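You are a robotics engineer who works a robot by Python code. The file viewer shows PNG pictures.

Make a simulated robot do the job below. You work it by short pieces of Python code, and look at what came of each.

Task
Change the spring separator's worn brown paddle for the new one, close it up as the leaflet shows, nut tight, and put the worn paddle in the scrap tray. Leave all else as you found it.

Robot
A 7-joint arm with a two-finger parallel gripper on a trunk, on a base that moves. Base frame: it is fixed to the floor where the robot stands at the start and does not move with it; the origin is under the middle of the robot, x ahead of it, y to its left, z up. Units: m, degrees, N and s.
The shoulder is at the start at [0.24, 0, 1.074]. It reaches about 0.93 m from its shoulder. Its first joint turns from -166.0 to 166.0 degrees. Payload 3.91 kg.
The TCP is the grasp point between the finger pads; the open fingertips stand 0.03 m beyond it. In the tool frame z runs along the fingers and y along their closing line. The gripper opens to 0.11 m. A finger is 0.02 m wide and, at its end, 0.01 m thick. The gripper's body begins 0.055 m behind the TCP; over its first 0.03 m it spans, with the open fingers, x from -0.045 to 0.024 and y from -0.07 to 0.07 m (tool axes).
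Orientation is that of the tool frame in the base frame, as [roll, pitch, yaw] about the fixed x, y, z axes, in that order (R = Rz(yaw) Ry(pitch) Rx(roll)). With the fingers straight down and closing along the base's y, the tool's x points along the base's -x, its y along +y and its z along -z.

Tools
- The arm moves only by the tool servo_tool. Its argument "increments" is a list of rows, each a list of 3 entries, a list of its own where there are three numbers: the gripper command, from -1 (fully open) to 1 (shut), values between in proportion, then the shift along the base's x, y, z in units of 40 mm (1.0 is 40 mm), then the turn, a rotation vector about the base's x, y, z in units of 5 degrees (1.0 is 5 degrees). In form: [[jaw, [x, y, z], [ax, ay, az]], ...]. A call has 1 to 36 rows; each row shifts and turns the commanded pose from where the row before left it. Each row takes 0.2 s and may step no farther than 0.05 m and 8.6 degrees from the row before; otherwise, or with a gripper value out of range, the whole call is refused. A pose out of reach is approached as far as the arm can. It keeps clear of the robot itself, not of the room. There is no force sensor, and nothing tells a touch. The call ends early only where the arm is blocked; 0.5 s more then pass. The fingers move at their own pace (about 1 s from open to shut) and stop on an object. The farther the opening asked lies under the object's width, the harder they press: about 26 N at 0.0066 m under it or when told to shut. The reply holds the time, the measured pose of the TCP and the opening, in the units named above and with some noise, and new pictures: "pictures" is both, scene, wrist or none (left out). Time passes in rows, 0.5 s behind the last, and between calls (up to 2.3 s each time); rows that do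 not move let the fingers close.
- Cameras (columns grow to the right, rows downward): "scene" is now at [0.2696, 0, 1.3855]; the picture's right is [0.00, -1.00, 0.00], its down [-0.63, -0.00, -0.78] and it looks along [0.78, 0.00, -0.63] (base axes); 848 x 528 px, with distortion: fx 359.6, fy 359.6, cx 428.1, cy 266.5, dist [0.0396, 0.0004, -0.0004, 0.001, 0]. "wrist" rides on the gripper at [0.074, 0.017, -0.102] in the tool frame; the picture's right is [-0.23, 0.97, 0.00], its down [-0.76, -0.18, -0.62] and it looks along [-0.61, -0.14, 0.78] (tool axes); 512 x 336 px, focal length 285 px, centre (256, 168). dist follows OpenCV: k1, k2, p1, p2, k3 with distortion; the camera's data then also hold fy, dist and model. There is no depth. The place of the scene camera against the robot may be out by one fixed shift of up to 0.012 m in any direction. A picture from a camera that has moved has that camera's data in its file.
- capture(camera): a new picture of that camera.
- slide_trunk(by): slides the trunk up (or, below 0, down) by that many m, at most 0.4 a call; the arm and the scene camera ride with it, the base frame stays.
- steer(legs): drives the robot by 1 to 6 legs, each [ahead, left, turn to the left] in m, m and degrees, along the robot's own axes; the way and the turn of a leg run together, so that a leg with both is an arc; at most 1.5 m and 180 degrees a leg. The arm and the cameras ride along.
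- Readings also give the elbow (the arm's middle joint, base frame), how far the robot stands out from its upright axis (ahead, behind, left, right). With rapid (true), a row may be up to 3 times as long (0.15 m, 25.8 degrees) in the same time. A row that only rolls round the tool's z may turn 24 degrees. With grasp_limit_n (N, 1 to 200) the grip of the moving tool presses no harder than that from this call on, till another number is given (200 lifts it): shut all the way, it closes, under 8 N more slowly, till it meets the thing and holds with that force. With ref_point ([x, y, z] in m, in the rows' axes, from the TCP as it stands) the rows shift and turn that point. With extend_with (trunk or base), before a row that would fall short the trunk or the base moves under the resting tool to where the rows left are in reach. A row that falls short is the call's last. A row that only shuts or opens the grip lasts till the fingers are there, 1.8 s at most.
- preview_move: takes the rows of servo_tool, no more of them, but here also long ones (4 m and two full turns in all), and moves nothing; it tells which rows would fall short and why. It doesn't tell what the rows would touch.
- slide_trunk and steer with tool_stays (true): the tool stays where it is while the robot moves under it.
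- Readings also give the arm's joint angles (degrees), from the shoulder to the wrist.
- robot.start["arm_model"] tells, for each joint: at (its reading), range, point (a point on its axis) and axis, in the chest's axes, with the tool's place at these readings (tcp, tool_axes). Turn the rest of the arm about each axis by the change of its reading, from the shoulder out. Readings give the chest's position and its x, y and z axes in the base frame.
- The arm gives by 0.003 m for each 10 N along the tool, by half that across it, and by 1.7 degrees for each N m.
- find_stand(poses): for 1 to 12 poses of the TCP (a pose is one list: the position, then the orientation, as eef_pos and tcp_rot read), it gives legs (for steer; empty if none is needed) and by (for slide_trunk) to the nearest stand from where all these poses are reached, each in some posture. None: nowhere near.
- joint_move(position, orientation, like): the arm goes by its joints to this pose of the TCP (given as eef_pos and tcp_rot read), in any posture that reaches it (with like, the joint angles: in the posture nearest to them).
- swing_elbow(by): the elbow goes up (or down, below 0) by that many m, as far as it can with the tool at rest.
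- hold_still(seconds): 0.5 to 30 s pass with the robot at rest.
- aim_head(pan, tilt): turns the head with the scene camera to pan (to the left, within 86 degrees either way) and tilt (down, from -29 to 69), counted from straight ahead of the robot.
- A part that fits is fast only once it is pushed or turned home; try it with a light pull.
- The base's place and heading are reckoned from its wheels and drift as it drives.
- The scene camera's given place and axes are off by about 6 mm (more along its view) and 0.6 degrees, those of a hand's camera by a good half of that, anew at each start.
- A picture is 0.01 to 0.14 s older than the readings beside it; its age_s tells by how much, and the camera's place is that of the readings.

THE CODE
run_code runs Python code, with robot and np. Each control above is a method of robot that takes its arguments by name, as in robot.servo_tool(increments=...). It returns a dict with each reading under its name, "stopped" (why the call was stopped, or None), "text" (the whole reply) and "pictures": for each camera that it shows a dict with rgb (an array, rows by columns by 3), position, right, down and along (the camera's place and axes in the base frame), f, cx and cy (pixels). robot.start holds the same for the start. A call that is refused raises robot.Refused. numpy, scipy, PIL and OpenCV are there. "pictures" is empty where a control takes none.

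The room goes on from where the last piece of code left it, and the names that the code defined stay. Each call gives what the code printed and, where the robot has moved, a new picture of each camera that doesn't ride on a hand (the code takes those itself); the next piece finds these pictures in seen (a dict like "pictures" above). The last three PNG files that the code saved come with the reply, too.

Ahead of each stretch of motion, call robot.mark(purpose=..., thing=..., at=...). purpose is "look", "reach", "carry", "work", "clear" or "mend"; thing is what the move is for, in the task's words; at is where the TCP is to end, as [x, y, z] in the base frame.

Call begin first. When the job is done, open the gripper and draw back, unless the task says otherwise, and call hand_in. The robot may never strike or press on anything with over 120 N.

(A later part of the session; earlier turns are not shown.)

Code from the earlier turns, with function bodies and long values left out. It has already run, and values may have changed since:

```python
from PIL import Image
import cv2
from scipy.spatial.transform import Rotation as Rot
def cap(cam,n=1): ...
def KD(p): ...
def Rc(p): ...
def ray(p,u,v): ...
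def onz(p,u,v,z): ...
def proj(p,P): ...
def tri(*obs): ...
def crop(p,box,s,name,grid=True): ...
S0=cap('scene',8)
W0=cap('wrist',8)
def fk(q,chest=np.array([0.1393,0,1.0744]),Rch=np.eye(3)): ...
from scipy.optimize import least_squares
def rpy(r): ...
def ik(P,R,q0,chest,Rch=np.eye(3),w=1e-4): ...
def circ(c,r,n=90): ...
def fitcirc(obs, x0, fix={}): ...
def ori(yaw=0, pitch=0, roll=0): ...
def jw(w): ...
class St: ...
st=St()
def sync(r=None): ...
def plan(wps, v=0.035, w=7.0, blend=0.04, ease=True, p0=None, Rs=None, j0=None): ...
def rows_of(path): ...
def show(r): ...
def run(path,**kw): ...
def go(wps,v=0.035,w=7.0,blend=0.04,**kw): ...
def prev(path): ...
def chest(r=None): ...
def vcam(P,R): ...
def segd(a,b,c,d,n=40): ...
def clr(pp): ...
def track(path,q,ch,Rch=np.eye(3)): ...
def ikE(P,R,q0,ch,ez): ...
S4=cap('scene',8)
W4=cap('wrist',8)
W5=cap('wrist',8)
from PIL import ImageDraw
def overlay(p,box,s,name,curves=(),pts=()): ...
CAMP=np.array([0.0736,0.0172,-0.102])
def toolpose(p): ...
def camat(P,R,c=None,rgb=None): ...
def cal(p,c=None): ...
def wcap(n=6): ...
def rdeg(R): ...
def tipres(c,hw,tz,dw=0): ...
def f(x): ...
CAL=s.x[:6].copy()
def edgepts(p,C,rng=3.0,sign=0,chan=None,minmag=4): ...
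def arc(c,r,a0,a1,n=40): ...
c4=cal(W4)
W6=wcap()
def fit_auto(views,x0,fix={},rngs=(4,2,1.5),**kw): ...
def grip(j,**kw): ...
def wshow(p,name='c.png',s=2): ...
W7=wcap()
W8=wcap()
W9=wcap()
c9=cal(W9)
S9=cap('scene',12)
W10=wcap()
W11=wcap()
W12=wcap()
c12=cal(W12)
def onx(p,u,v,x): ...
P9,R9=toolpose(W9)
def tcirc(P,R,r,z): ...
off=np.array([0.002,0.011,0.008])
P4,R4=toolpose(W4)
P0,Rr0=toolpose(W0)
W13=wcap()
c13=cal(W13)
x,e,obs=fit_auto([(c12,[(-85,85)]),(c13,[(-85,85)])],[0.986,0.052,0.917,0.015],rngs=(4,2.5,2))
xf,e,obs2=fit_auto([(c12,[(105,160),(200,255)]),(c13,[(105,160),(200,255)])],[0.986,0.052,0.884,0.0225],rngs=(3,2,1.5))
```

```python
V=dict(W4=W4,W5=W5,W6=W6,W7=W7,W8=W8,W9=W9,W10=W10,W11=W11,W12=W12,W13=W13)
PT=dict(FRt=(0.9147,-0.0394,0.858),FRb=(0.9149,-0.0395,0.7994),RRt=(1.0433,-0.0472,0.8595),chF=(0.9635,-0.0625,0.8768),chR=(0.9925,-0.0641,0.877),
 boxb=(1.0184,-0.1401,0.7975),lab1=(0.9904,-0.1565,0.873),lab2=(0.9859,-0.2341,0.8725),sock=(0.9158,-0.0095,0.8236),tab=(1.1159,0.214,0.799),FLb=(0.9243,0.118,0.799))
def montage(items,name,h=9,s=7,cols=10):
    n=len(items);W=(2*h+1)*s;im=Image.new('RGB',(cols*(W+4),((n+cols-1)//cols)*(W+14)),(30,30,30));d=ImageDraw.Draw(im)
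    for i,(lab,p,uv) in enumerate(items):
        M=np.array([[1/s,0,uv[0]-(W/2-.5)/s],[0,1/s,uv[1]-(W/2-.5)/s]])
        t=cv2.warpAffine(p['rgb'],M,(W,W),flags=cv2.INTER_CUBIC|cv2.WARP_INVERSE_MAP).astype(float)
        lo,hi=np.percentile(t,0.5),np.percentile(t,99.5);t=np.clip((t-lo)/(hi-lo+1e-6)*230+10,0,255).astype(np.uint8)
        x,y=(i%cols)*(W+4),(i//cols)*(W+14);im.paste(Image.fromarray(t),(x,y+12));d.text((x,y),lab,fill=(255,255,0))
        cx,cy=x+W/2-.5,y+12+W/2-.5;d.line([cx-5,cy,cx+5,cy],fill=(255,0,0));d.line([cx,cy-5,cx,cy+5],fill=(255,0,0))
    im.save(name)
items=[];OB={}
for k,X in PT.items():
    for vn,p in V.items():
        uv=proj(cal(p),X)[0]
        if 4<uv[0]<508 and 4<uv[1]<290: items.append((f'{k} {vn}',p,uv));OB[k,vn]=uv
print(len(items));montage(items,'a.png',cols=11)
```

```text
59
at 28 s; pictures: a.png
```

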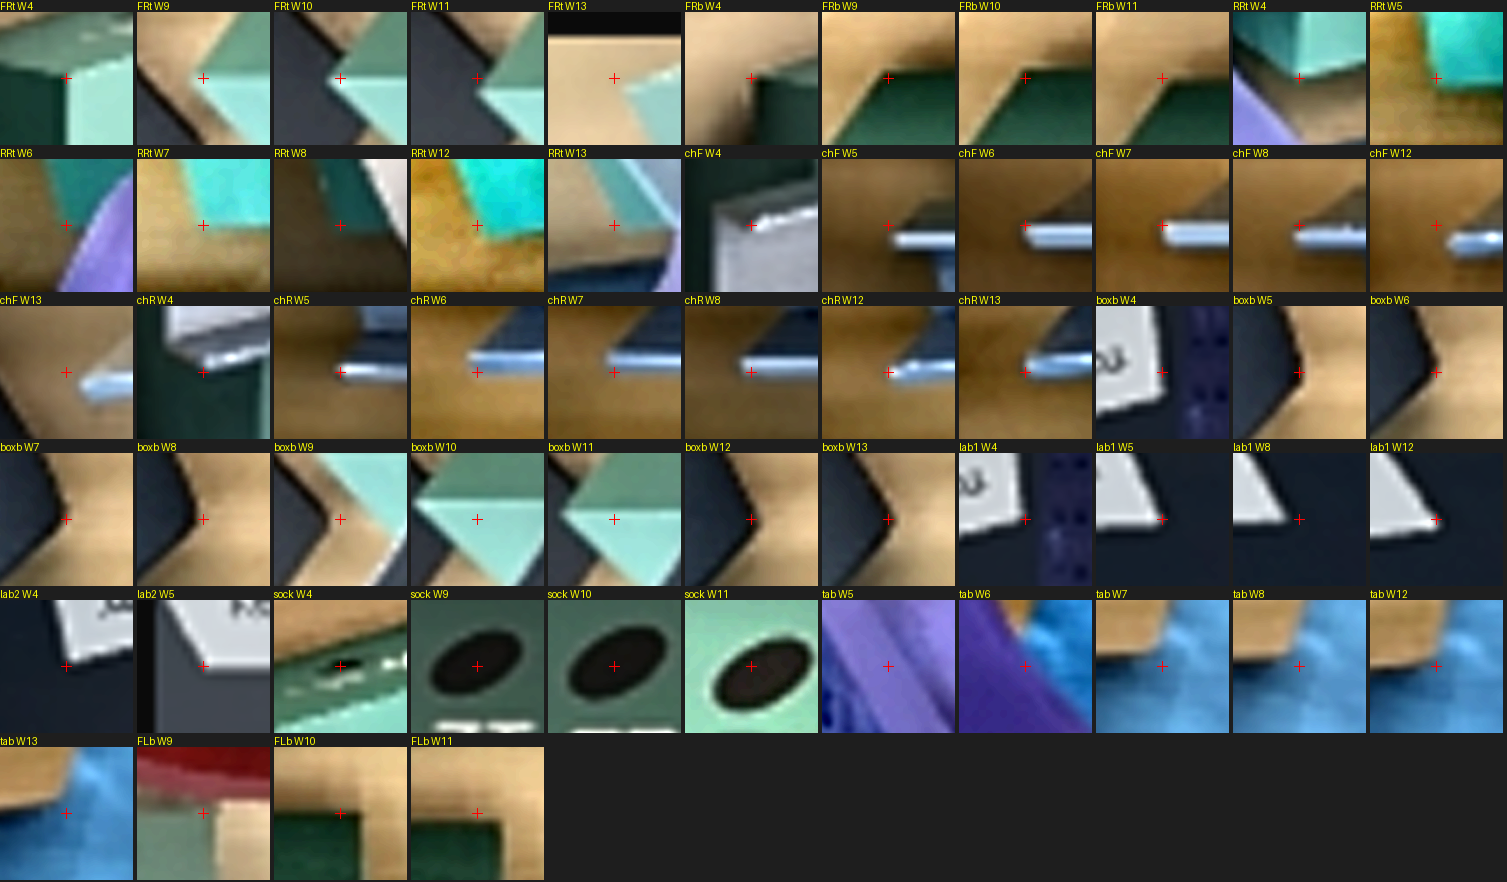

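```python
M=dict(cx=0.986,cy=0.0515,psi=-3.5,a=0.0645,b1=0.095,b2=0.063,zt=0.859,zb=0.799,lr=0.0578,lz=0.926,fr=0.028,fz=0.974,rr=0.054,rz=0.9215,nr=0.0228,nz=0.882,pz=0.9,p0=0.0257,p1=0.0458,pt=0.003,rpsi=-3.5,dr=0.05,dz=0.868)
def loc(m,L,key='psi'):
    L=np.atleast_2d(np.array(L,float));c,s=np.cos(np.radians(m[key])),np.sin(np.radians(m[key]))
    return np.c_[m['cx']+c*L[:,0]-s*L[:,1],m['cy']+s*L[:,0]+c*L[:,1],L[:,2]]
def seg(A,B,n=12): return np.array(A)+np.linspace(0,1,n)[:,None]*(np.array(B)-np.array(A))
def CV(name,t0,t1):
    def fn(m,n=14):
        a,b1,b2,zt,zb=m['a'],m['b1'],m['b2'],m['zt'],m['zb'];c=(m['cx'],m['cy'])
        if name=='rt': return loc(m,seg((t0,-b1,zt),(t1,-b1,zt),n))
        if name=='lt': return loc(m,seg((t0,b2,zt),(t1,b2,zt),n))
        if name=='ft': return loc(m,seg((-a,t0,zt),(-a,t1,zt),n))
        if name=='fb': return loc(m,seg((-a,t0,zb),(-a,t1,zb),n))
        if name=='bt': return loc(m,seg((a,t0,zt),(a,t1,zt),n))
        if name=='frv': return loc(m,seg((-a,-b1,t0),(-a,-b1,t1),n))
        if name=='flv': return loc(m,seg((-a,b2,t0),(-a,b2,t1),n))
        if name=='lid': return arc(c+(m['lz'],),m['lr'],t0,t1,n)
        if name=='fun': return arc(c+(m['fz'],),m['fr'],t0,t1,n)
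        if name=='ring': return arc(c+(m['rz'],),m['rr'],t0,t1,n)
        if name=='fl': return arc(c+(m['nz'],),m['nr'],t0,t1,n)
        if name=='disc': return arc(c+(m['dz'],),m['dr'],t0,t1,n)
        if name[0]=='P':   # P<k><side>: paddle k (0:+x,1:+y,2:-x,3:-y), sides a,b long, i inner, o outer
            k=int(name[1]);p0,p1,pt,pz=m['p0'],m['p1'],m['pt'],m['pz']
            A,B={'a':((p0,pt),(p1,pt)),'b':((p0,-pt),(p1,-pt)),'i':((p0,-pt),(p0,pt)),'o':((p1,-pt),(p1,pt))}[name[2]]
            A,B=np.array(A),np.array(B);S=seg(A+t0*(B-A),A+t1*(B-A),n);cs,sn=np.cos(k*np.pi/2),np.sin(k*np.pi/2)
            return loc(m,np.c_[cs*S[:,0]-sn*S[:,1],sn*S[:,0]+cs*S[:,1],np.full(n,pz)],'rpsi')
    fn.name=name; return fn
EDG={
'W4':[('frv',.805,.853),('ft',-.09,-.04),('fb',-.09,-.05),('rt',-.06,-.03),('rt',.025,.06),('bt',-.09,-.05)],
'W5':[('rt',-.055,-.03),('rt',.025,.06),('lt',-.055,-.015),('bt',-.092,-.078),('lid',50,130),('lid',230,310),('fun',-60,60)],
'W6':[('rt',-.045,-.025),('rt',.025,.055),('lt',-.045,-.02),('lid',100,135),('lid',225,290),('fun',-70,70)],
'W7':[('rt',-.045,-.025),('rt',.025,.06),('bt',-.093,-.08),('lt',-.045,-.02),('lid',85,135),('lid',225,300),('fun',-50,50)],
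'W9':[('frv',.803,.853),('fb',-.09,-.04),('fb',.035,.058),('flv',.803,.818),('rt',-.062,-.05)],
'W10':[('frv',.803,.853),('fb',-.09,-.035),('fb',.035,.058),('rt',-.062,-.05)],
'W12':[('rt',-.045,-.025),('rt',.025,.06),('bt',-.093,-.078),('lt',-.045,-.02),('fl',105,160),('fl',200,255),('disc',105,140),('disc',220,255),('P1b',.1,.9),('P1o',.2,.8),('P1i',.2,.8),('P3a',.1,.9),('P3o',.2,.8),('P3i',.2,.8),('P0o',.2,.8),('P0b',.1,.9),('P2i',.2,.8)],
'W13':[('rt',-.06,-.025),('rt',.025,.06),('ft',-.092,-.07),('lt',-.05,-.02),('fl',105,160),('fl',200,255),('disc',105,140),('disc',220,255),('P1b',.65,.9),('P1o',.2,.8),('P3a',.7,.9),('P3o',.2,.8),('P0o',.2,.8),('P0b',.3,.9),('P2i',.2,.8)]}
DV={k:np.zeros(6) for k in V}
def vpose(k,d=None):
    d=DV[k] if d is None else d;P,R=toolpose(V[k]);return P+d[:3]*1e-3,Rot.from_rotvec(np.radians(d[3:])).as_matrix()@R
def vc(k,d=None,c=None): return camat(*vpose(k,d),c,V[k]['rgb'])
def pj(p,X):
    Y=(X-p['position'])@Rc(p); return np.c_[p['f']*Y[:,0]/Y[:,2]+p['cx'],p['f']*Y[:,1]/Y[:,2]+p['cy']]
def cdist(C,pts):
    pts=np.array(pts);mid=(C[1:]+C[:-1])/2;t=np.diff(C,axis=0);t/=np.linalg.norm(t,axis=1)[:,None]
    i=np.linalg.norm(pts[:,None]-mid[None],axis=2).argmin(1);e=pts-mid[i];return t[i,0]*e[:,1]-t[i,1]*e[:,0]
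def getobs(views,rg):
    out=[]
    for k in views:
        for nm,t0,t1 in EDG[k]:
            fn=CV(nm,t0,t1);C=fn(M,2);L=np.linalg.norm(np.diff(pj(vc(k),fn(M,20)),axis=0),axis=1).sum()
            pts=edgepts(vc(k),fn(M,int(np.clip(L/3,3,14))),rg)
            if len(pts): out.append((k,fn,np.array(pts)))
    return out
SC={k:(1 if 'psi' in k else 1e-3) for k in M}
def BA(views,free,rngs=(4,2,1.5),calfree=True,sp=0.7,sr=0.12):
    global CAL
    for rg in rngs:
        obs=getobs(views,rg);M0=dict(M);nf=len(free)
        def unpack(x):
            m=dict(M0)
            for i,k in enumerate(free): m[k]=M0[k]+x[i]*SC[k]
            c=x[nf:nf+8] if calfree else np.r_[CAL,0,0]
            return m,c,{k:x[nf+8+6*i:nf+14+6*i] for i,k in enumerate(views)}
        def f(x):
            m,c,dv=unpack(x);cams={k:vc(k,dv[k],c[:6]) for k in views}
            e=np.concatenate([cdist(pj(cams[k],fn(m,30)),pts) for k,fn,pts in obs])/0.6
            e=np.sign(e)*np.sqrt(np.log1p(e*e))
            pri=[x[:nf]/30]+[np.r_[d[:3]/sp,d[3:]/sr] for d in dv.values()]
            pri+=[np.r_[tipres(c[:6],0.01+c[6]*1e-3,0.03+c[7]*1e-3),c[:3]/2.5,c[3:6]/0.3,c[6]/.7,c[7]/.7]] if calfree else [x[nf:nf+8]]
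            return np.concatenate([e]+pri)
        x0=np.concatenate([np.zeros(nf),np.r_[CAL,0,0] if calfree else np.zeros(8)]+[DV[k] for k in views])
        s=least_squares(f,x0,max_nfev=25);m,c,dv=unpack(s.x);M.update(m);DV.update({k:v.copy() for k,v in dv.items()})
        if calfree: CAL=c[:6].copy()
    sd=np.sqrt(np.diag(np.linalg.pinv(s.jac.T@s.jac)))
    print({k:(round(M[k],4),round(sd[i],2)) for i,k in enumerate(free)});print('CAL',c,sd[nf:nf+8])
    for k in views:
        e=np.concatenate([cdist(pj(vc(k),fn(M,30)),pts) for kk,fn,pts in obs if kk==k]);print(k,DV[k].round(2),'rms',np.sqrt(np.mean(e**2)).round(2),'med',np.median(np.abs(e)).round(2),len(e))
    return obs
def vover(k,obs,box,s,name): overlay(vc(k),box,s,name,[fn(M,30) for kk,fn,_ in obs if kk==k],[p for kk,_,pts in obs if kk==k for p in pts])
import time;t0=time.time()
obs=BA(list(EDG),[k for k in M if k not in('rr','rz')]);print(time.time()-t0)
vover('W13',obs,(60,0,380,200),4,'a.png');vover('W12',obs,(100,0,350,170),5,'b.png')
P,R=vpose('W13');print('axis in tool frame',R.T@(np.array([M['cx'],M['cy'],0.91])-P),P)
```

```text
{'cx': (np.float64(0.9854), np.float64(0.5)), 'cy': (np.float64(0.0511), np.float64(0.31)), 'psi': (np.float64(-3.6924), np.float64(0.11)), 'a': (np.float64(0.065), np.float64(0.19)), 'b1': (np.float64(0.0949), np.float64(0.28)), 'b2': (np.float64(0.0651), np.float64(0.21)), 'zt': (np.float64(0.8587), np.float64(0.92)), 'zb': (np.float64(0.7984), np.float64(1.0)), 'lr': (np.float64(0.0578), np.float64(0.28)), 'lz': (np.float64(0.9258), np.float64(1.1)), 'fr': (np.float64(0.0278), np.float64(0.4)), 'fz': (np.float64(0.9755), np.float64(1.03)), 'nr': (np.float64(0.0228), np.float64(0.15)), 'nz': (np.float64(0.8834), np.float64(1.18)), 'pz': (np.float64(0.9006), np.float64(1.03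)), 'p0': (np.float64(0.0261), np.float64(0.17)), 'p1': (np.float64(0.0456), np.float64(0.25)), 'pt': (np.float64(0.0029), np.float64(0.15)), 'rpsi': (np.float64(-3.6773), np.float64(0.18)), 'dr': (np.float64(0.0493), np.float64(0.21)), 'dz': (np.float64(0.8713), np.float64(1.28))}
CAL [ 2.227  -1.3567  1.984   0.2985  0.2518 -0.2725 -0.332  -0.2057] [0.3114 0.3006 0.726  0.0849 0.1136 0.0946 0.1049 0.6716]
W4 [ 0.36 -0.19  0.31  0.02 -0.03 -0.11] rms 0.41 med 0.15 52
W5 [-0.6   0.04 -0.06  0.02  0.01 -0.  ] rms 0.26 med 0.13 77
W6 [ 0.15  0.35  0.32  0.01 -0.01 -0.01] rms 0.27 med 0.12 73
W7 [ 0.13  0.94  0.33 -0.16  0.02  0.07] rms 0.31 med 0.12 79
W9 [ 0.4   0.33 -0.1   0.   -0.01  0.08] rms 0.21 med 0.1 44
W10 [ 0.36  0.13 -0.01  0.01 -0.02  0.03] rms 0.17 med 0.09 41
W12 [-0.56 -0.88 -0.71  0.04  0.05 -0.03] rms 0.35 med 0.14 115
W13 [-0.22 -0.73 -0.08  0.04 -0.03 -0.03] rms 0.48 med 0.2 113
44.491071939468384
axis in tool frame [0.0007 0.0003 0.0261] [0.9861 0.0508 0.9361]
at 28 s; pictures: a.png, b.png
```

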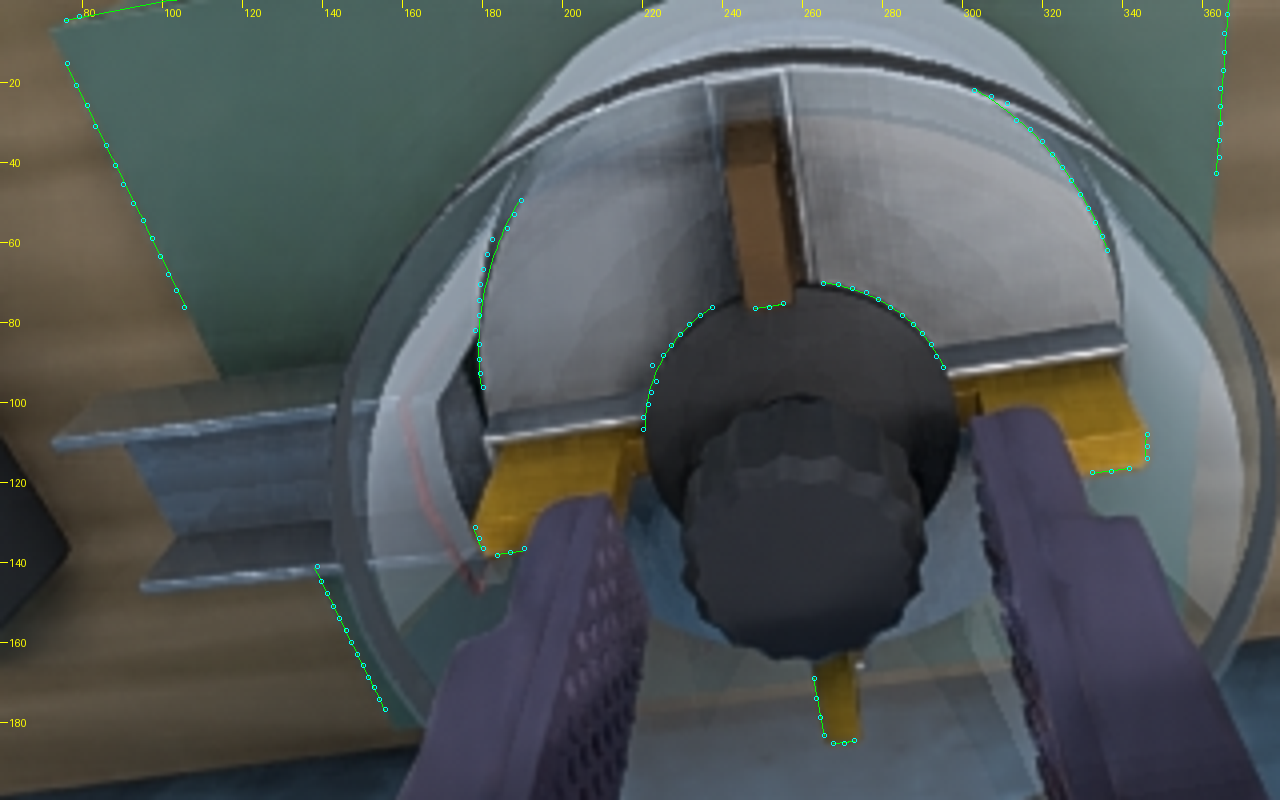

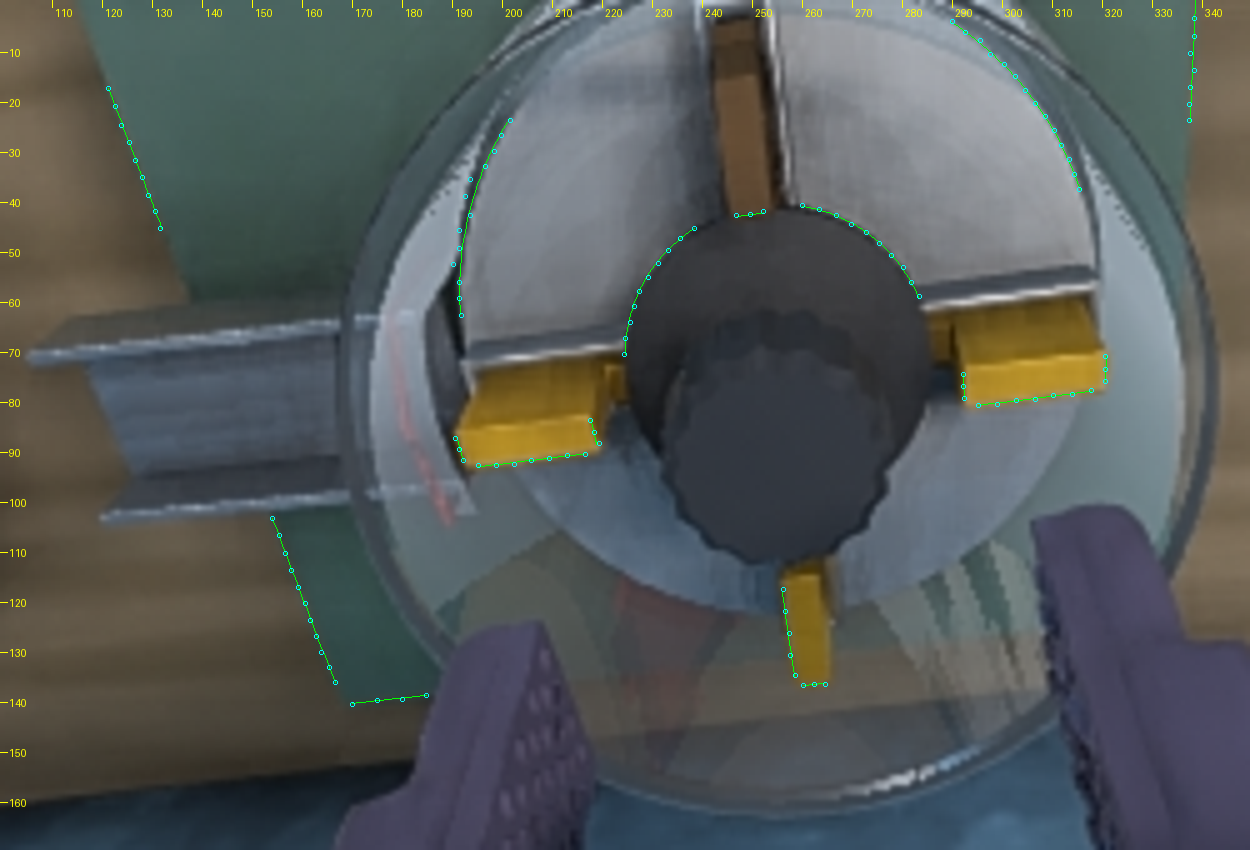

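```python
def spin(deg,step=16,dz=0.0):
    n=int(np.ceil(abs(deg)/step))+2;wt=np.ones(n);wt[0]=wt[-1]=0.35;wt[1]=wt[-2]=0.75;a=np.cumsum(wt)/wt.sum()
    return [(st.p+np.array([0,0,dz*t]),Rot.from_euler('z',deg*t,degrees=True).as_matrix()@st.R,st.j) for t in a]
tgt=st.p+np.array([-0.0007,0.0002,-0.002])
r=run([(tgt,st.R,jw(0.04)),(tgt,st.R,1.0)])
W14=wcap(); wshow(W14,'a.png')
robot.mark(purpose='work',thing='nut',at=[0.9854,0.0511,0.935])
r=run(spin(90,12))
W15=wcap(); wshow(W15,'b.png',3)
```

```text
t 29.2 pos [0.9849, 0.0522, 0.9341] rot [-180.0, 0.2, -179.8] grip 0.0286 
 q [-63.0, 90.3, 92.9, 82.1, 89.3, 87.0, 160.7] elbow [0.6333, 0.1335, 1.1578] chest [0.3385, -0.168, 1.157] stopped None
 err mm [ 0.6  2.  -0.9] deg [ 0.  -0.2  0.2]
cam-derived [0.9844 0.0513 0.9354] [-0.04 -0.02  0.22]  vs cmd mm [0.1 1.1 0.4]
t 31.6 pos [0.9847, 0.0525, 0.9344] rot [-180.0, 0.1, -90.1] grip 0.0286 
 q [-63.0, 90.8, 93.2, 82.2, 88.9, 86.9, 70.9] elbow [0.6335, 0.1374, 1.1604] chest [0.3378, -0.169, 1.1571] stopped None
 err mm [ 0.4  2.3 -0.6] deg [ 0.1 -0.  -0.1]
cam-derived [0.9848 0.051  0.935 ] [ 0.04 -0.12 89.86]  vs cmd mm [0.5 0.8 0. ]
at 32 s; pictures: scene, a.png, b.png
```

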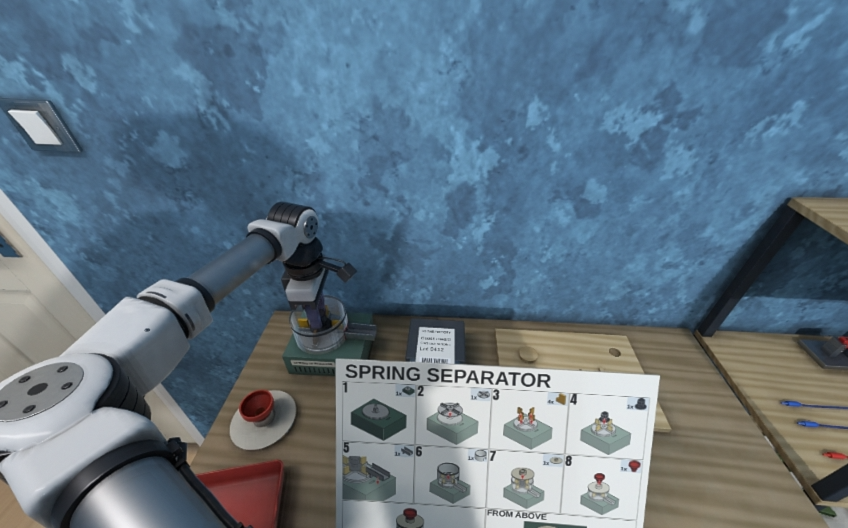

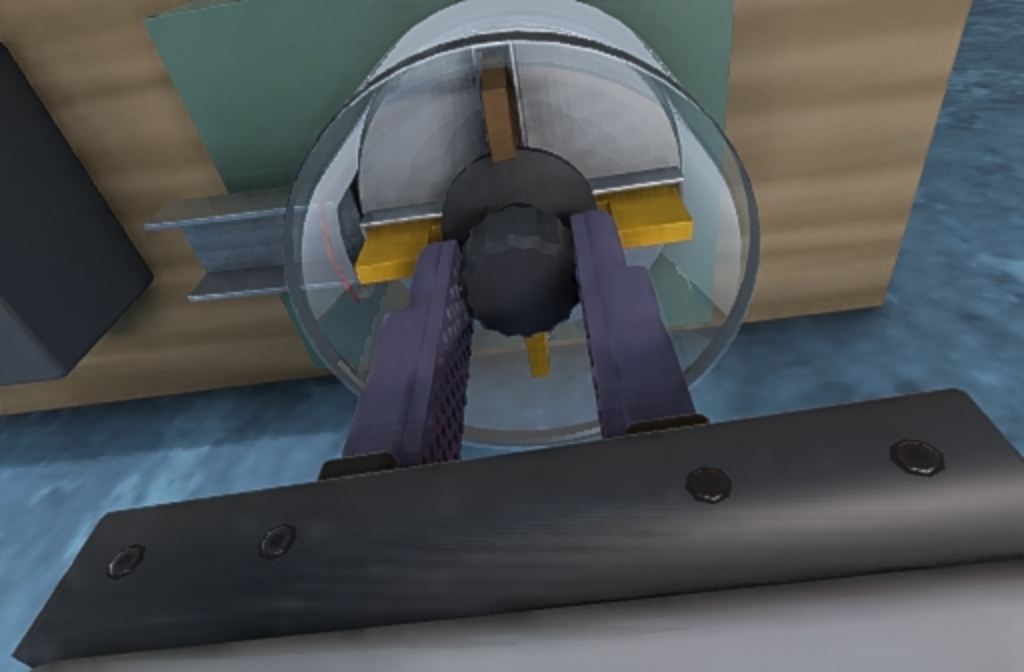

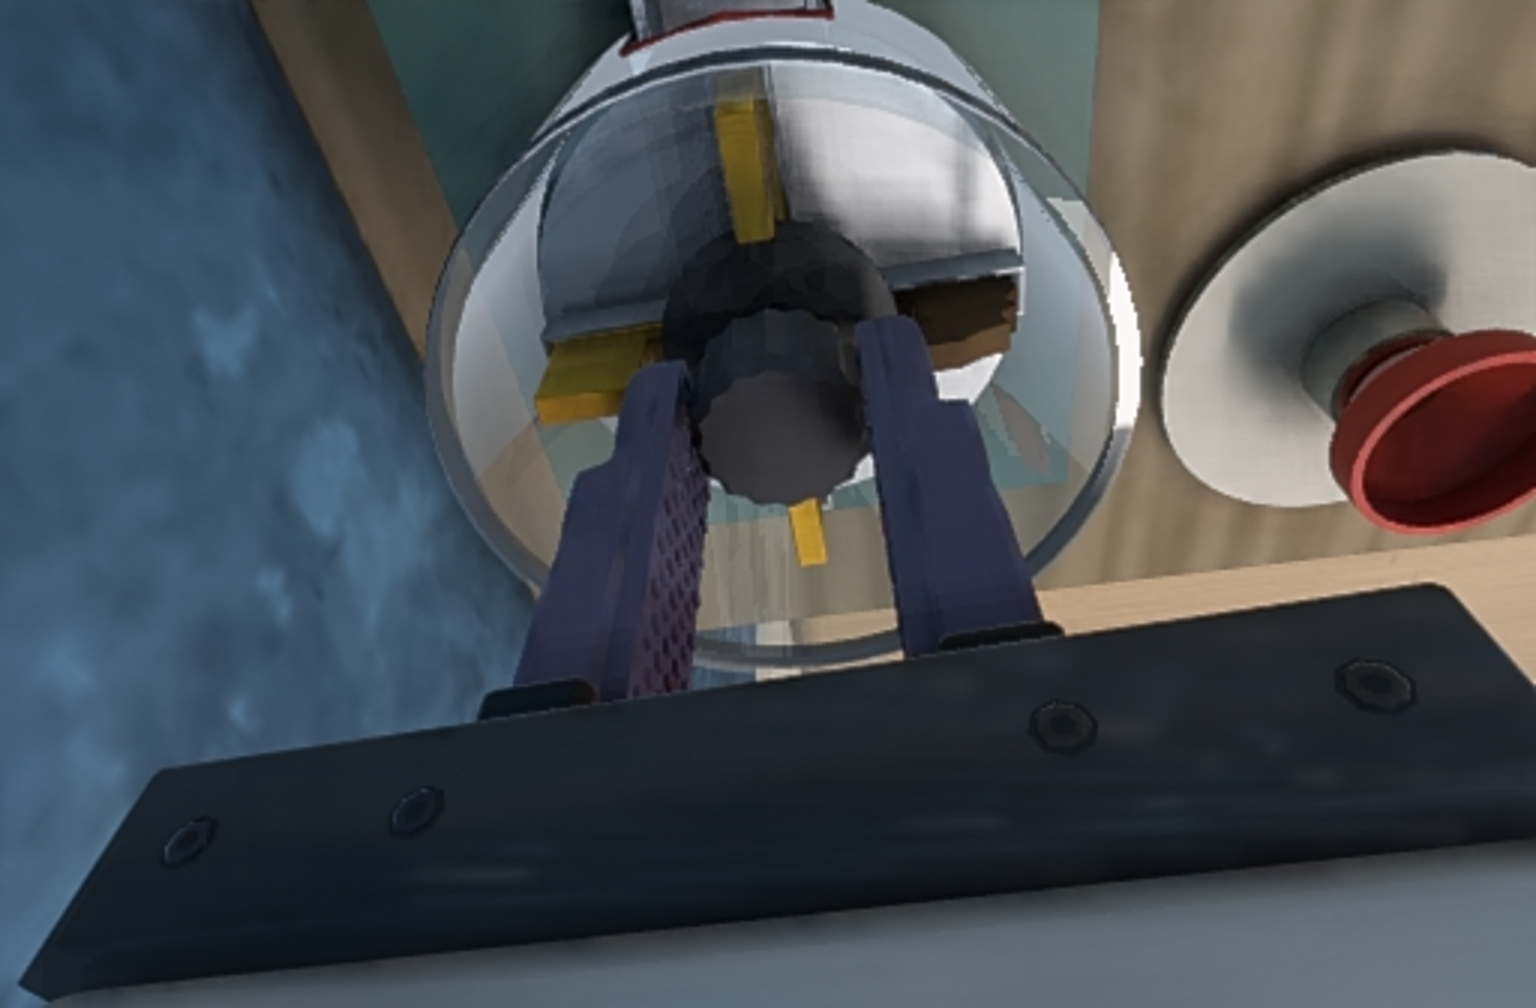

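```python
def gam(p,g=0.6): return (255*(p['rgb']/255.)**g).astype(np.uint8)
def side(ps,box,s,name,g=0.6):
    ims=[]
    for p in ps: crop(gam(p,g),box,s,name); ims.append(Image.open(name).copy())
    im=Image.new('RGB',(sum(i.width for i in ims),ims[0].height));x=0
    for i in ims: im.paste(i,(x,0));x+=i.width
    im.save(name)
side([W14,W15],(210,60,315,200),7,'a.png')
V['W14']=W14;V['W15']=W15;DV['W14']=np.zeros(6);DV['W15']=np.zeros(6)
EDG['W14']=[('rt',-.06,-.025),('rt',.025,.045),('ft',-.092,-.07),('lt',-.05,-.02),('P1b',.55,.9),('P1o',.2,.8),('P3a',.5,.9),('P3o',.2,.8),('P0o',.2,.8),('P0b',.3,.9),('P2i',.2,.8)]
EDG['W15']=[('ft',-.05,-.02),('bt',-.05,-.02),('P0a',.5,.9),('P0o',.2,.8),('P1o',.2,.8),('P1b',.3,.9),('P3i',.2,.8),('P3b',.1,.9)]
obs=BA(['W14','W15'],[],calfree=False,sp=1.5,sr=0.15)
for k in('W14','W15'): print(vpose(k)[0])
vover('W15',obs,(100,0,400,230),4,'b.png')
```

```text
{}
CAL [ 2.227  -1.3567  1.984   0.2985  0.2518 -0.2725  0.      0.    ] [1. 1. 1. 1. 1. 1. 1. 1.]
W14 [ 0.6   0.04 -0.72  0.1   0.03 -0.18] rms 0.32 med 0.16 63
W15 [ 0.55 -0.67  0.2  -0.    0.13 -0.02] rms 0.51 med 0.26 52
[0.985  0.0513 0.9347]
[0.9853 0.0504 0.9353]
at 32 s; pictures: a.png, b.png
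```

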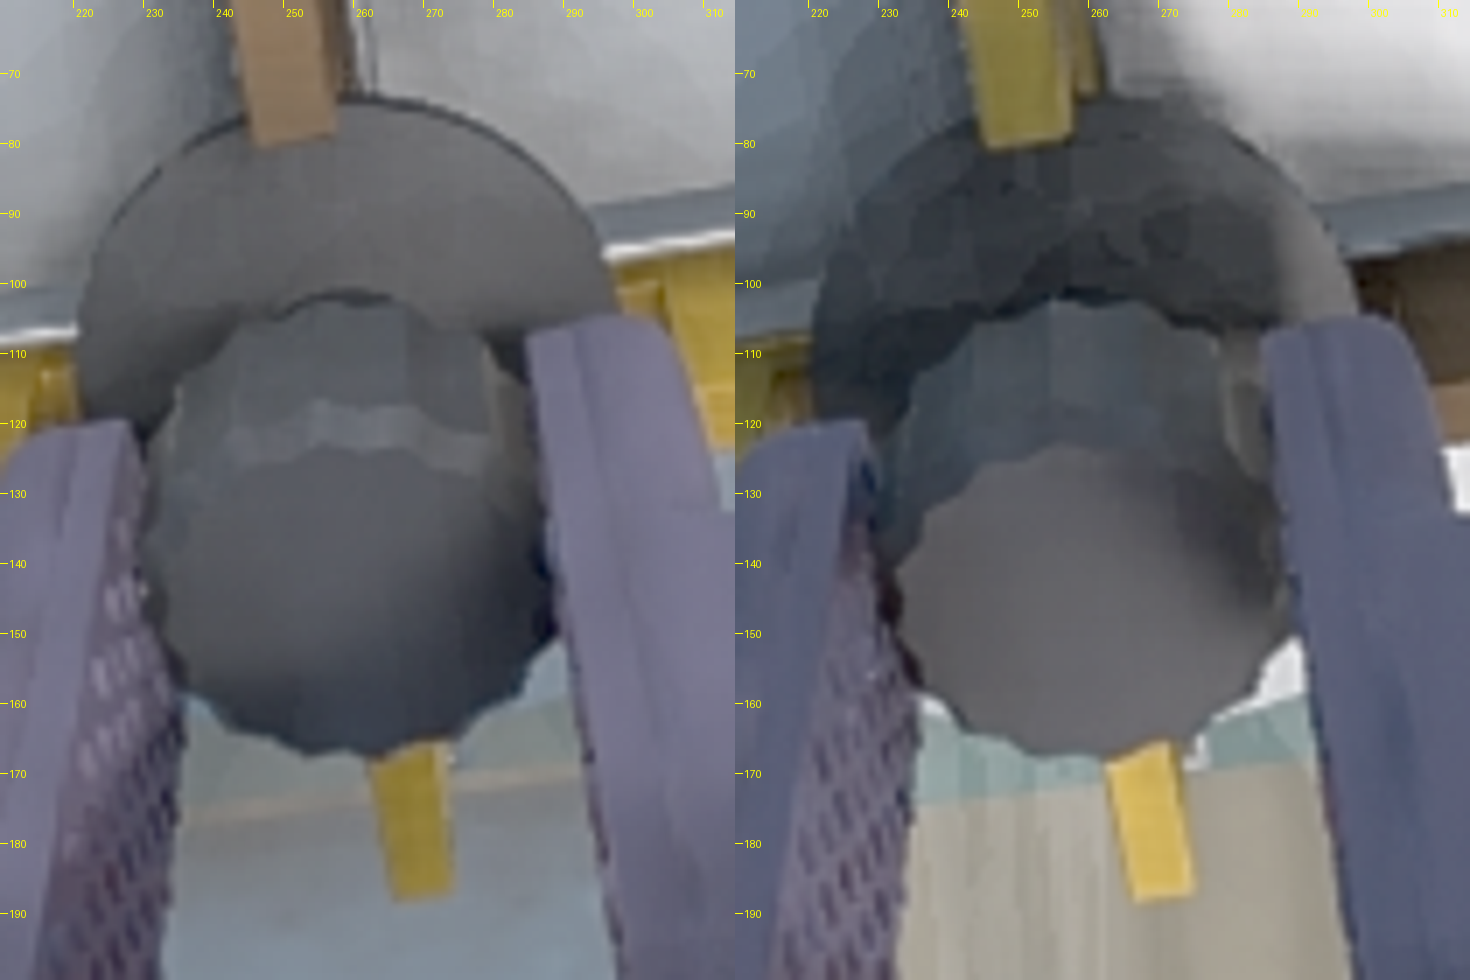

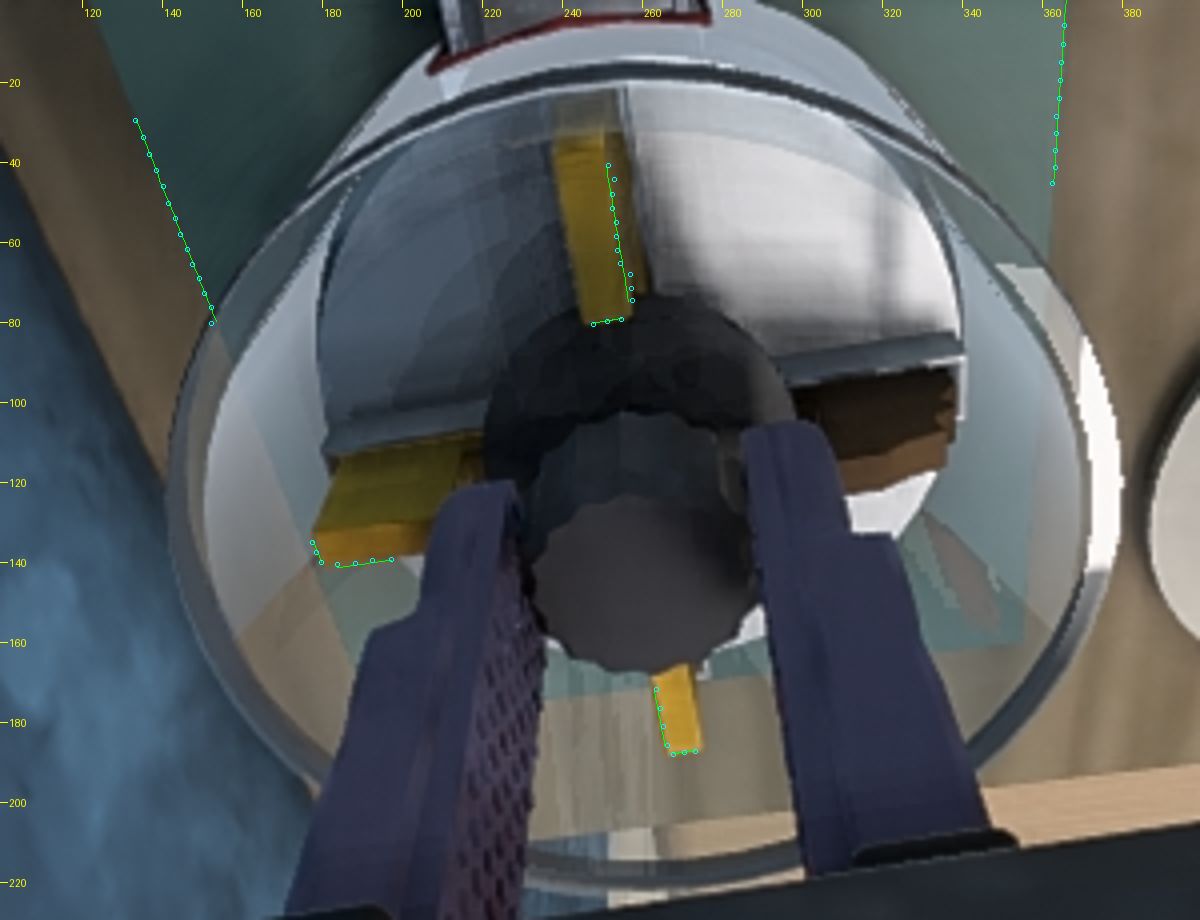

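```python
S15=cap('scene',10);P15,R15=vpose('W15')
# scene-camera offset from the fitted base corners
uv=[(281.7,356.2),(372,313.5),(375.5,325),(375,334.3)]
print(proj(S15,loc(M,[(-.065,.065,.8587),(.065,-.095,.8587)])))
def f(x): return (proj(S15,loc(M,[(-.065,.065,.8587),(.065,-.095,.8587)])+x)-np.array(uv[:2])).ravel().tolist()+list(x*30)
off=least_squares(f,np.zeros(3)).x;print(off)
overlay(S15,(270,230,385,380),7,'a.png',[tcirc(P15+off,R15,0.1,-0.115),tcirc(P15+off,R15,0.115,-0.115)],proj(S15,[P15+off,P15+off+R15@CAMP]))
c15=vc('W15');print('wall/table edge',onz(c15,83,0,0.7984),onz(c15,140,119,0.7984), onz(vc('W13'),0,206,0.7984),onz(vc('W13'),441,151.5,0.7984))
```

```text
[[286.2784 358.4244]
 [375.693  315.1437]]
[0.0018 0.0085 0.0043]
wall/table edge [ 1.0998 -0.0215  0.7984] [1.1053 0.0769 0.7984] [ 1.0848 -0.2889  0.7984] [1.1144 0.2123 0.7984]
at 32 s; pictures: a.png
```

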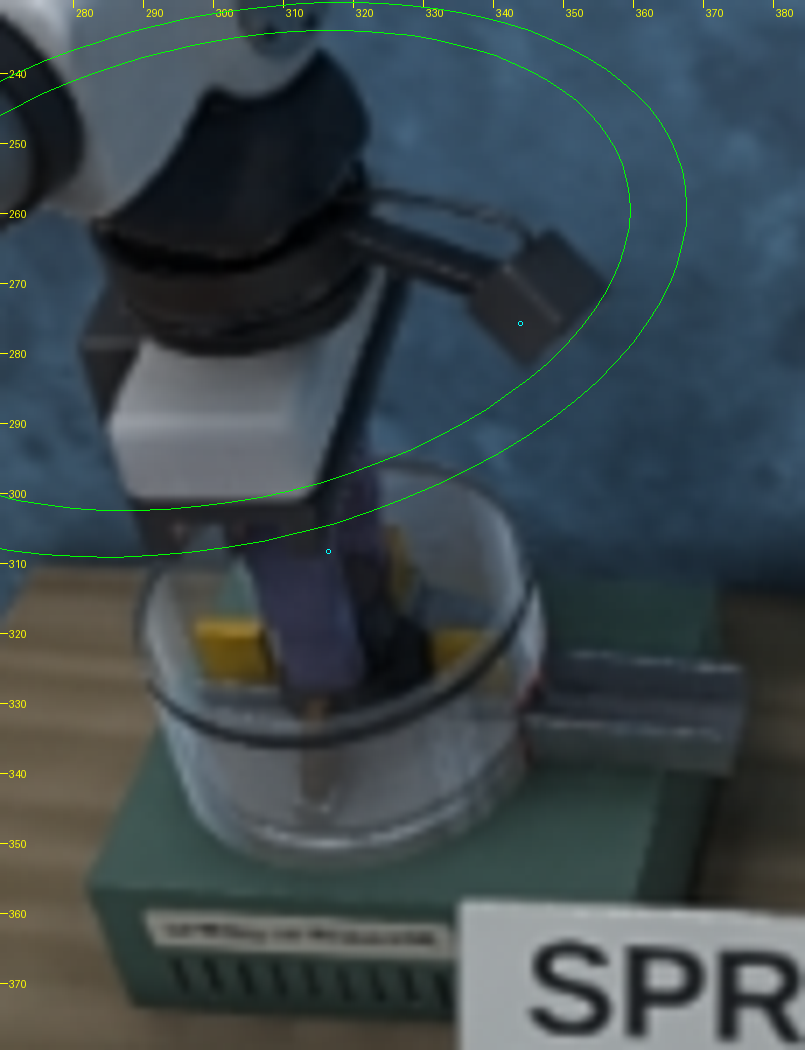

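```python
def spin(deg,step=18,dz0=0.0,dz1=0.0):
    n=int(np.ceil(abs(deg)/step))+2;wt=np.ones(n);wt[0]=wt[-1]=0.35;wt[1]=wt[-2]=0.75;a=np.cumsum(wt)/wt.sum()
    return [(st.p+np.array([0,0,dz0+(dz1 if i==n-1 else 0)]),Rot.from_euler('z',deg*t,degrees=True).as_matrix()@st.R,st.j) for i,t in enumerate(a)]
path=spin(236,18,0.001,0.001);prev(path)
r=run(path)
W16=wcap(); wshow(W16,'b.png',3); side([W15,W16],(210,60,315,200),7,'a.png')
```

```text
every row is in reach
t 35.1 pos [0.9848, 0.0498, 0.9361] rot [-179.9, 0.2, 146.0] grip 0.0286 
 q [-63.0, 90.6, 93.4, 82.1, 88.8, 86.6, -165.0] elbow [0.6337, 0.1357, 1.1616] chest [0.3388, -0.1695, 1.1589] stopped None
 err mm [ 0.5 -0.4 -0.9] deg [-0.19 -0.11 -0.  ]
cam-derived [0.985  0.0504 0.9359] [ -0.15  -0.07 -34.13]  vs cmd mm [ 0.7  0.2 -1.1]
at 35 s; pictures: scene, b.png, a.png
```

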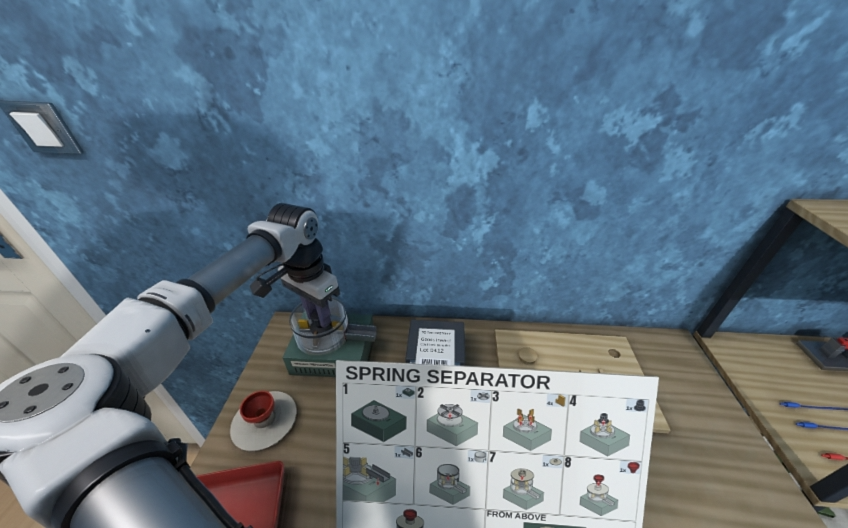

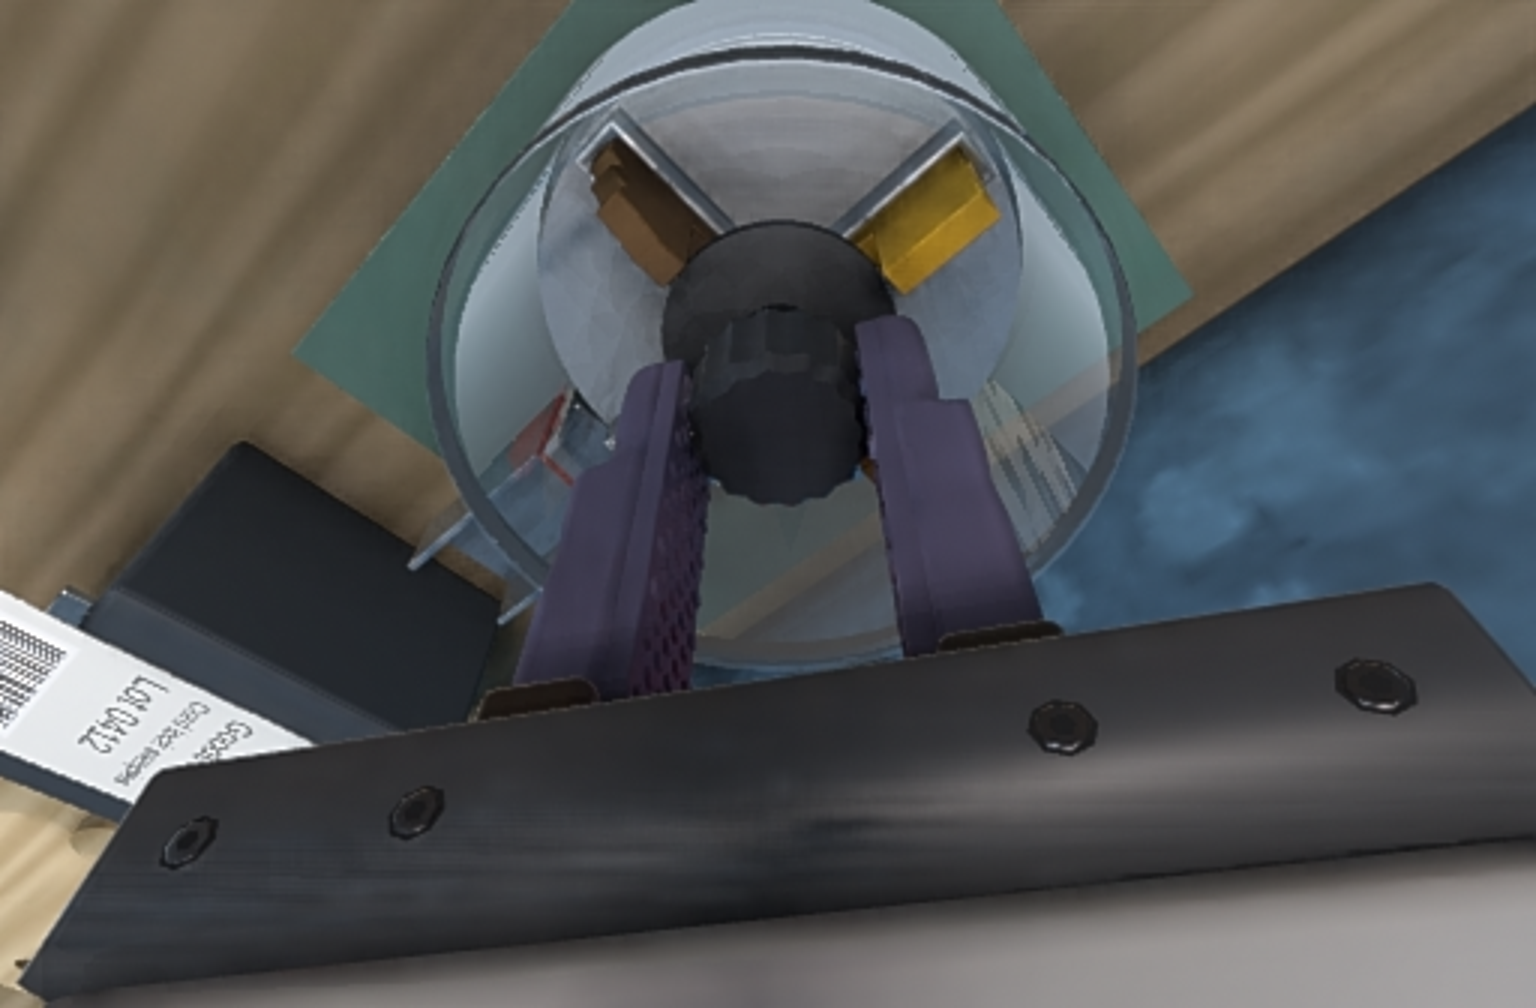

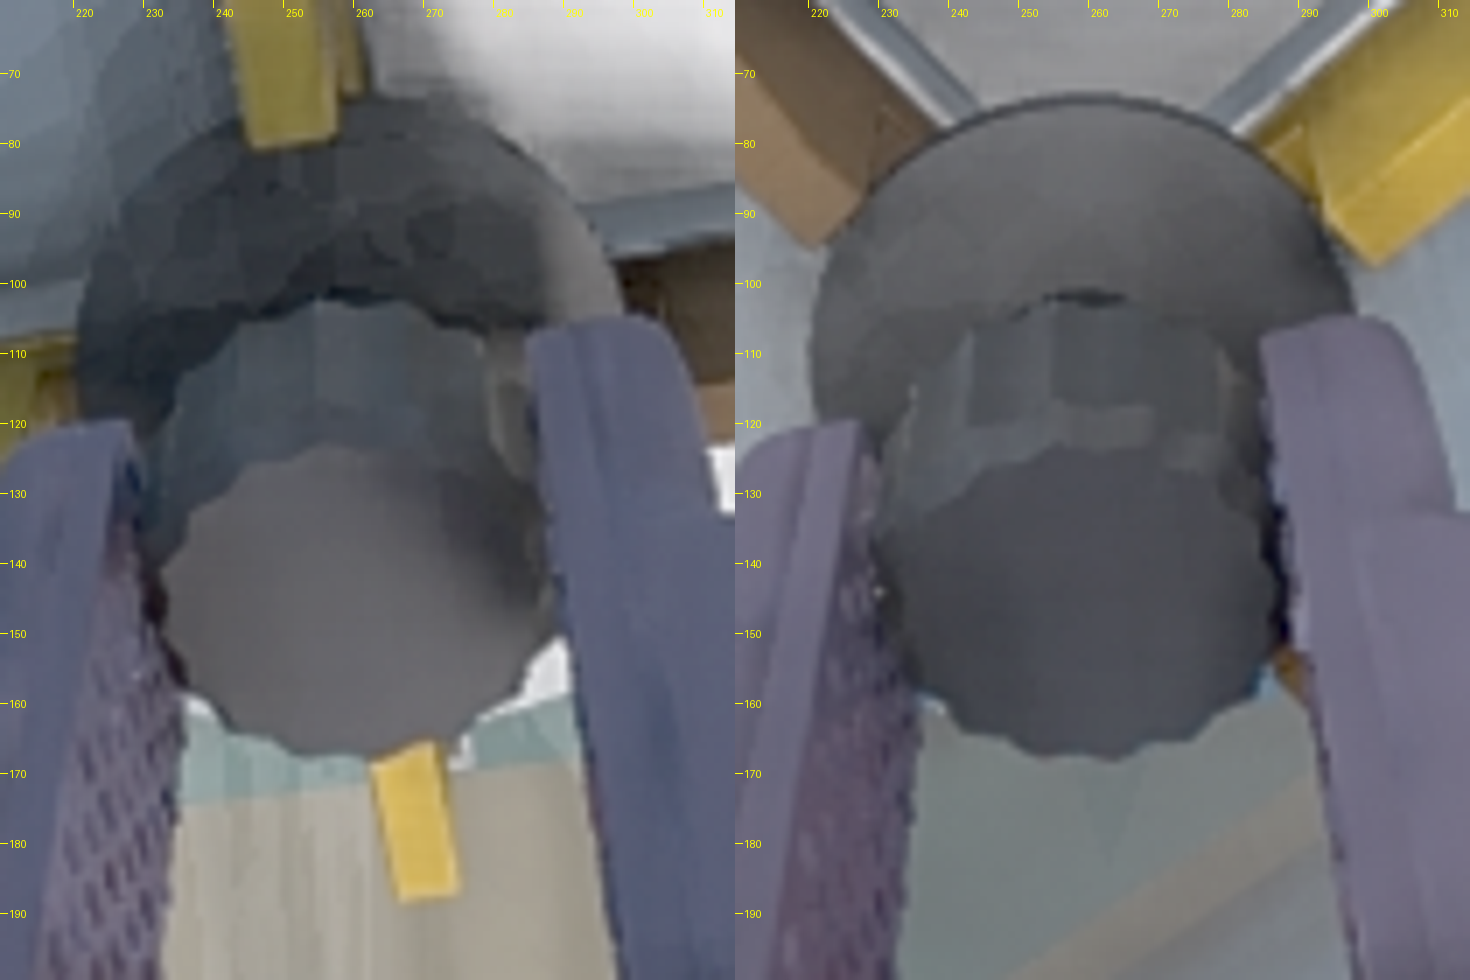

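```python
def addview(k,p,edges,rngs=(4,2,1.5),free=()):
    V[k]=p;DV[k]=np.zeros(6);EDG[k]=edges
    obs=BA([k],list(free),rngs=rngs,calfree=False,sp=1.5,sr=0.15);P,R=vpose(k)
    print(k,'tool',P,rdeg(R).round(2),'vs cmd',((P-st.p)*1e3).round(2));return obs
E326=[('ft',-.09,-.055),('lt',-.06,-.03),('lt',.035,.06),('bt',.03,.06),('P1i',.2,.8),('P1a',.1,.9),('P1o',.2,.8),('P2b',.1,.7),('P2i',.3,.9),('rt',-.06,-.03)]
obs=addview('W16',W16,E326);vover('W16',obs,(80,0,420,230),4,'b.png')
```

```text
{}
CAL [ 2.227  -1.3567  1.984   0.2985  0.2518 -0.2725  0.      0.    ] [1. 1. 1. 1. 1. 1. 1. 1.]
W16 [0.16 1.27 0.06 0.3  0.11 0.01] rms 0.52 med 0.19 81
W16 tool [0.9852 0.0516 0.9359] [  0.11   0.13 -34.13] vs cmd [ 0.87  1.44 -1.07]
at 35 s; pictures: b.png
```

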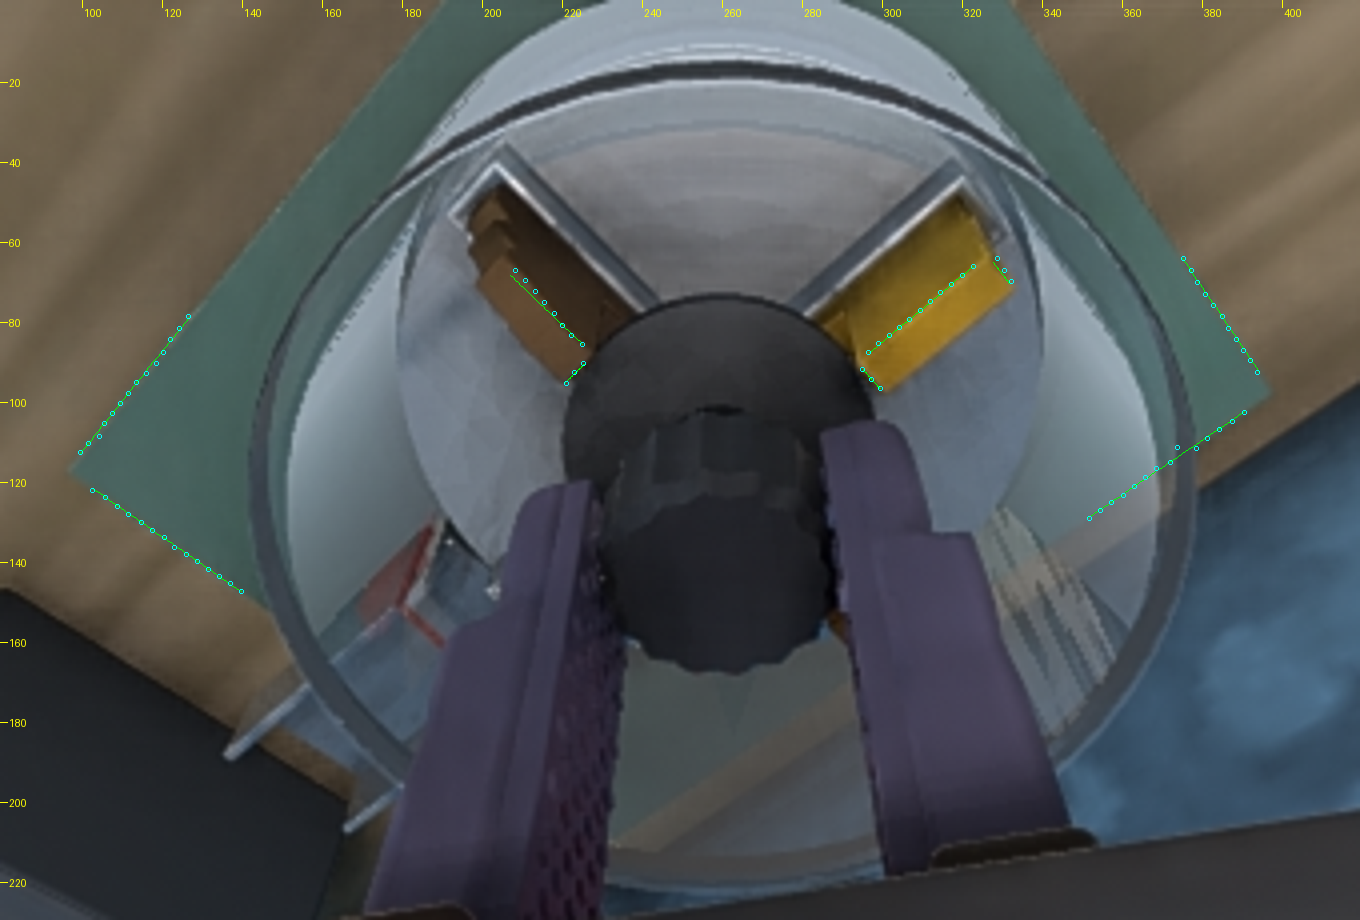

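```python
r=run([(st.p+[0,0,0.0012],st.R,1.0),(st.p+[0,0,0.0025],st.R,1.0)])
W17=wcap(); obs=addview('W17',W17,E326)
```

```text
t 35.6 pos [0.9848, 0.0498, 0.9362] rot [-179.9, 0.2, 146.0] grip 0.0286 
 q [-63.0, 90.7, 93.4, 82.1, 88.8, 86.6, -164.9] elbow [0.6337, 0.1357, 1.1616] chest [0.339, -0.1695, 1.1588] stopped None
 err mm [ 0.5 -0.4 -3.3] deg [-0.19 -0.11 -0.  ]
{}
CAL [ 2.227  -1.3567  1.984   0.2985  0.2518 -0.2725  0.      0.    ] [1. 1. 1. 1. 1. 1. 1. 1.]
W17 [0.14 1.25 0.   0.27 0.13 0.04] rms 0.51 med 0.2 80
W17 tool [0.9852 0.0517 0.936 ] [  0.06   0.16 -34.13] vs cmd [ 0.87  1.49 -3.54]
at 36 s; pictures: scene
```

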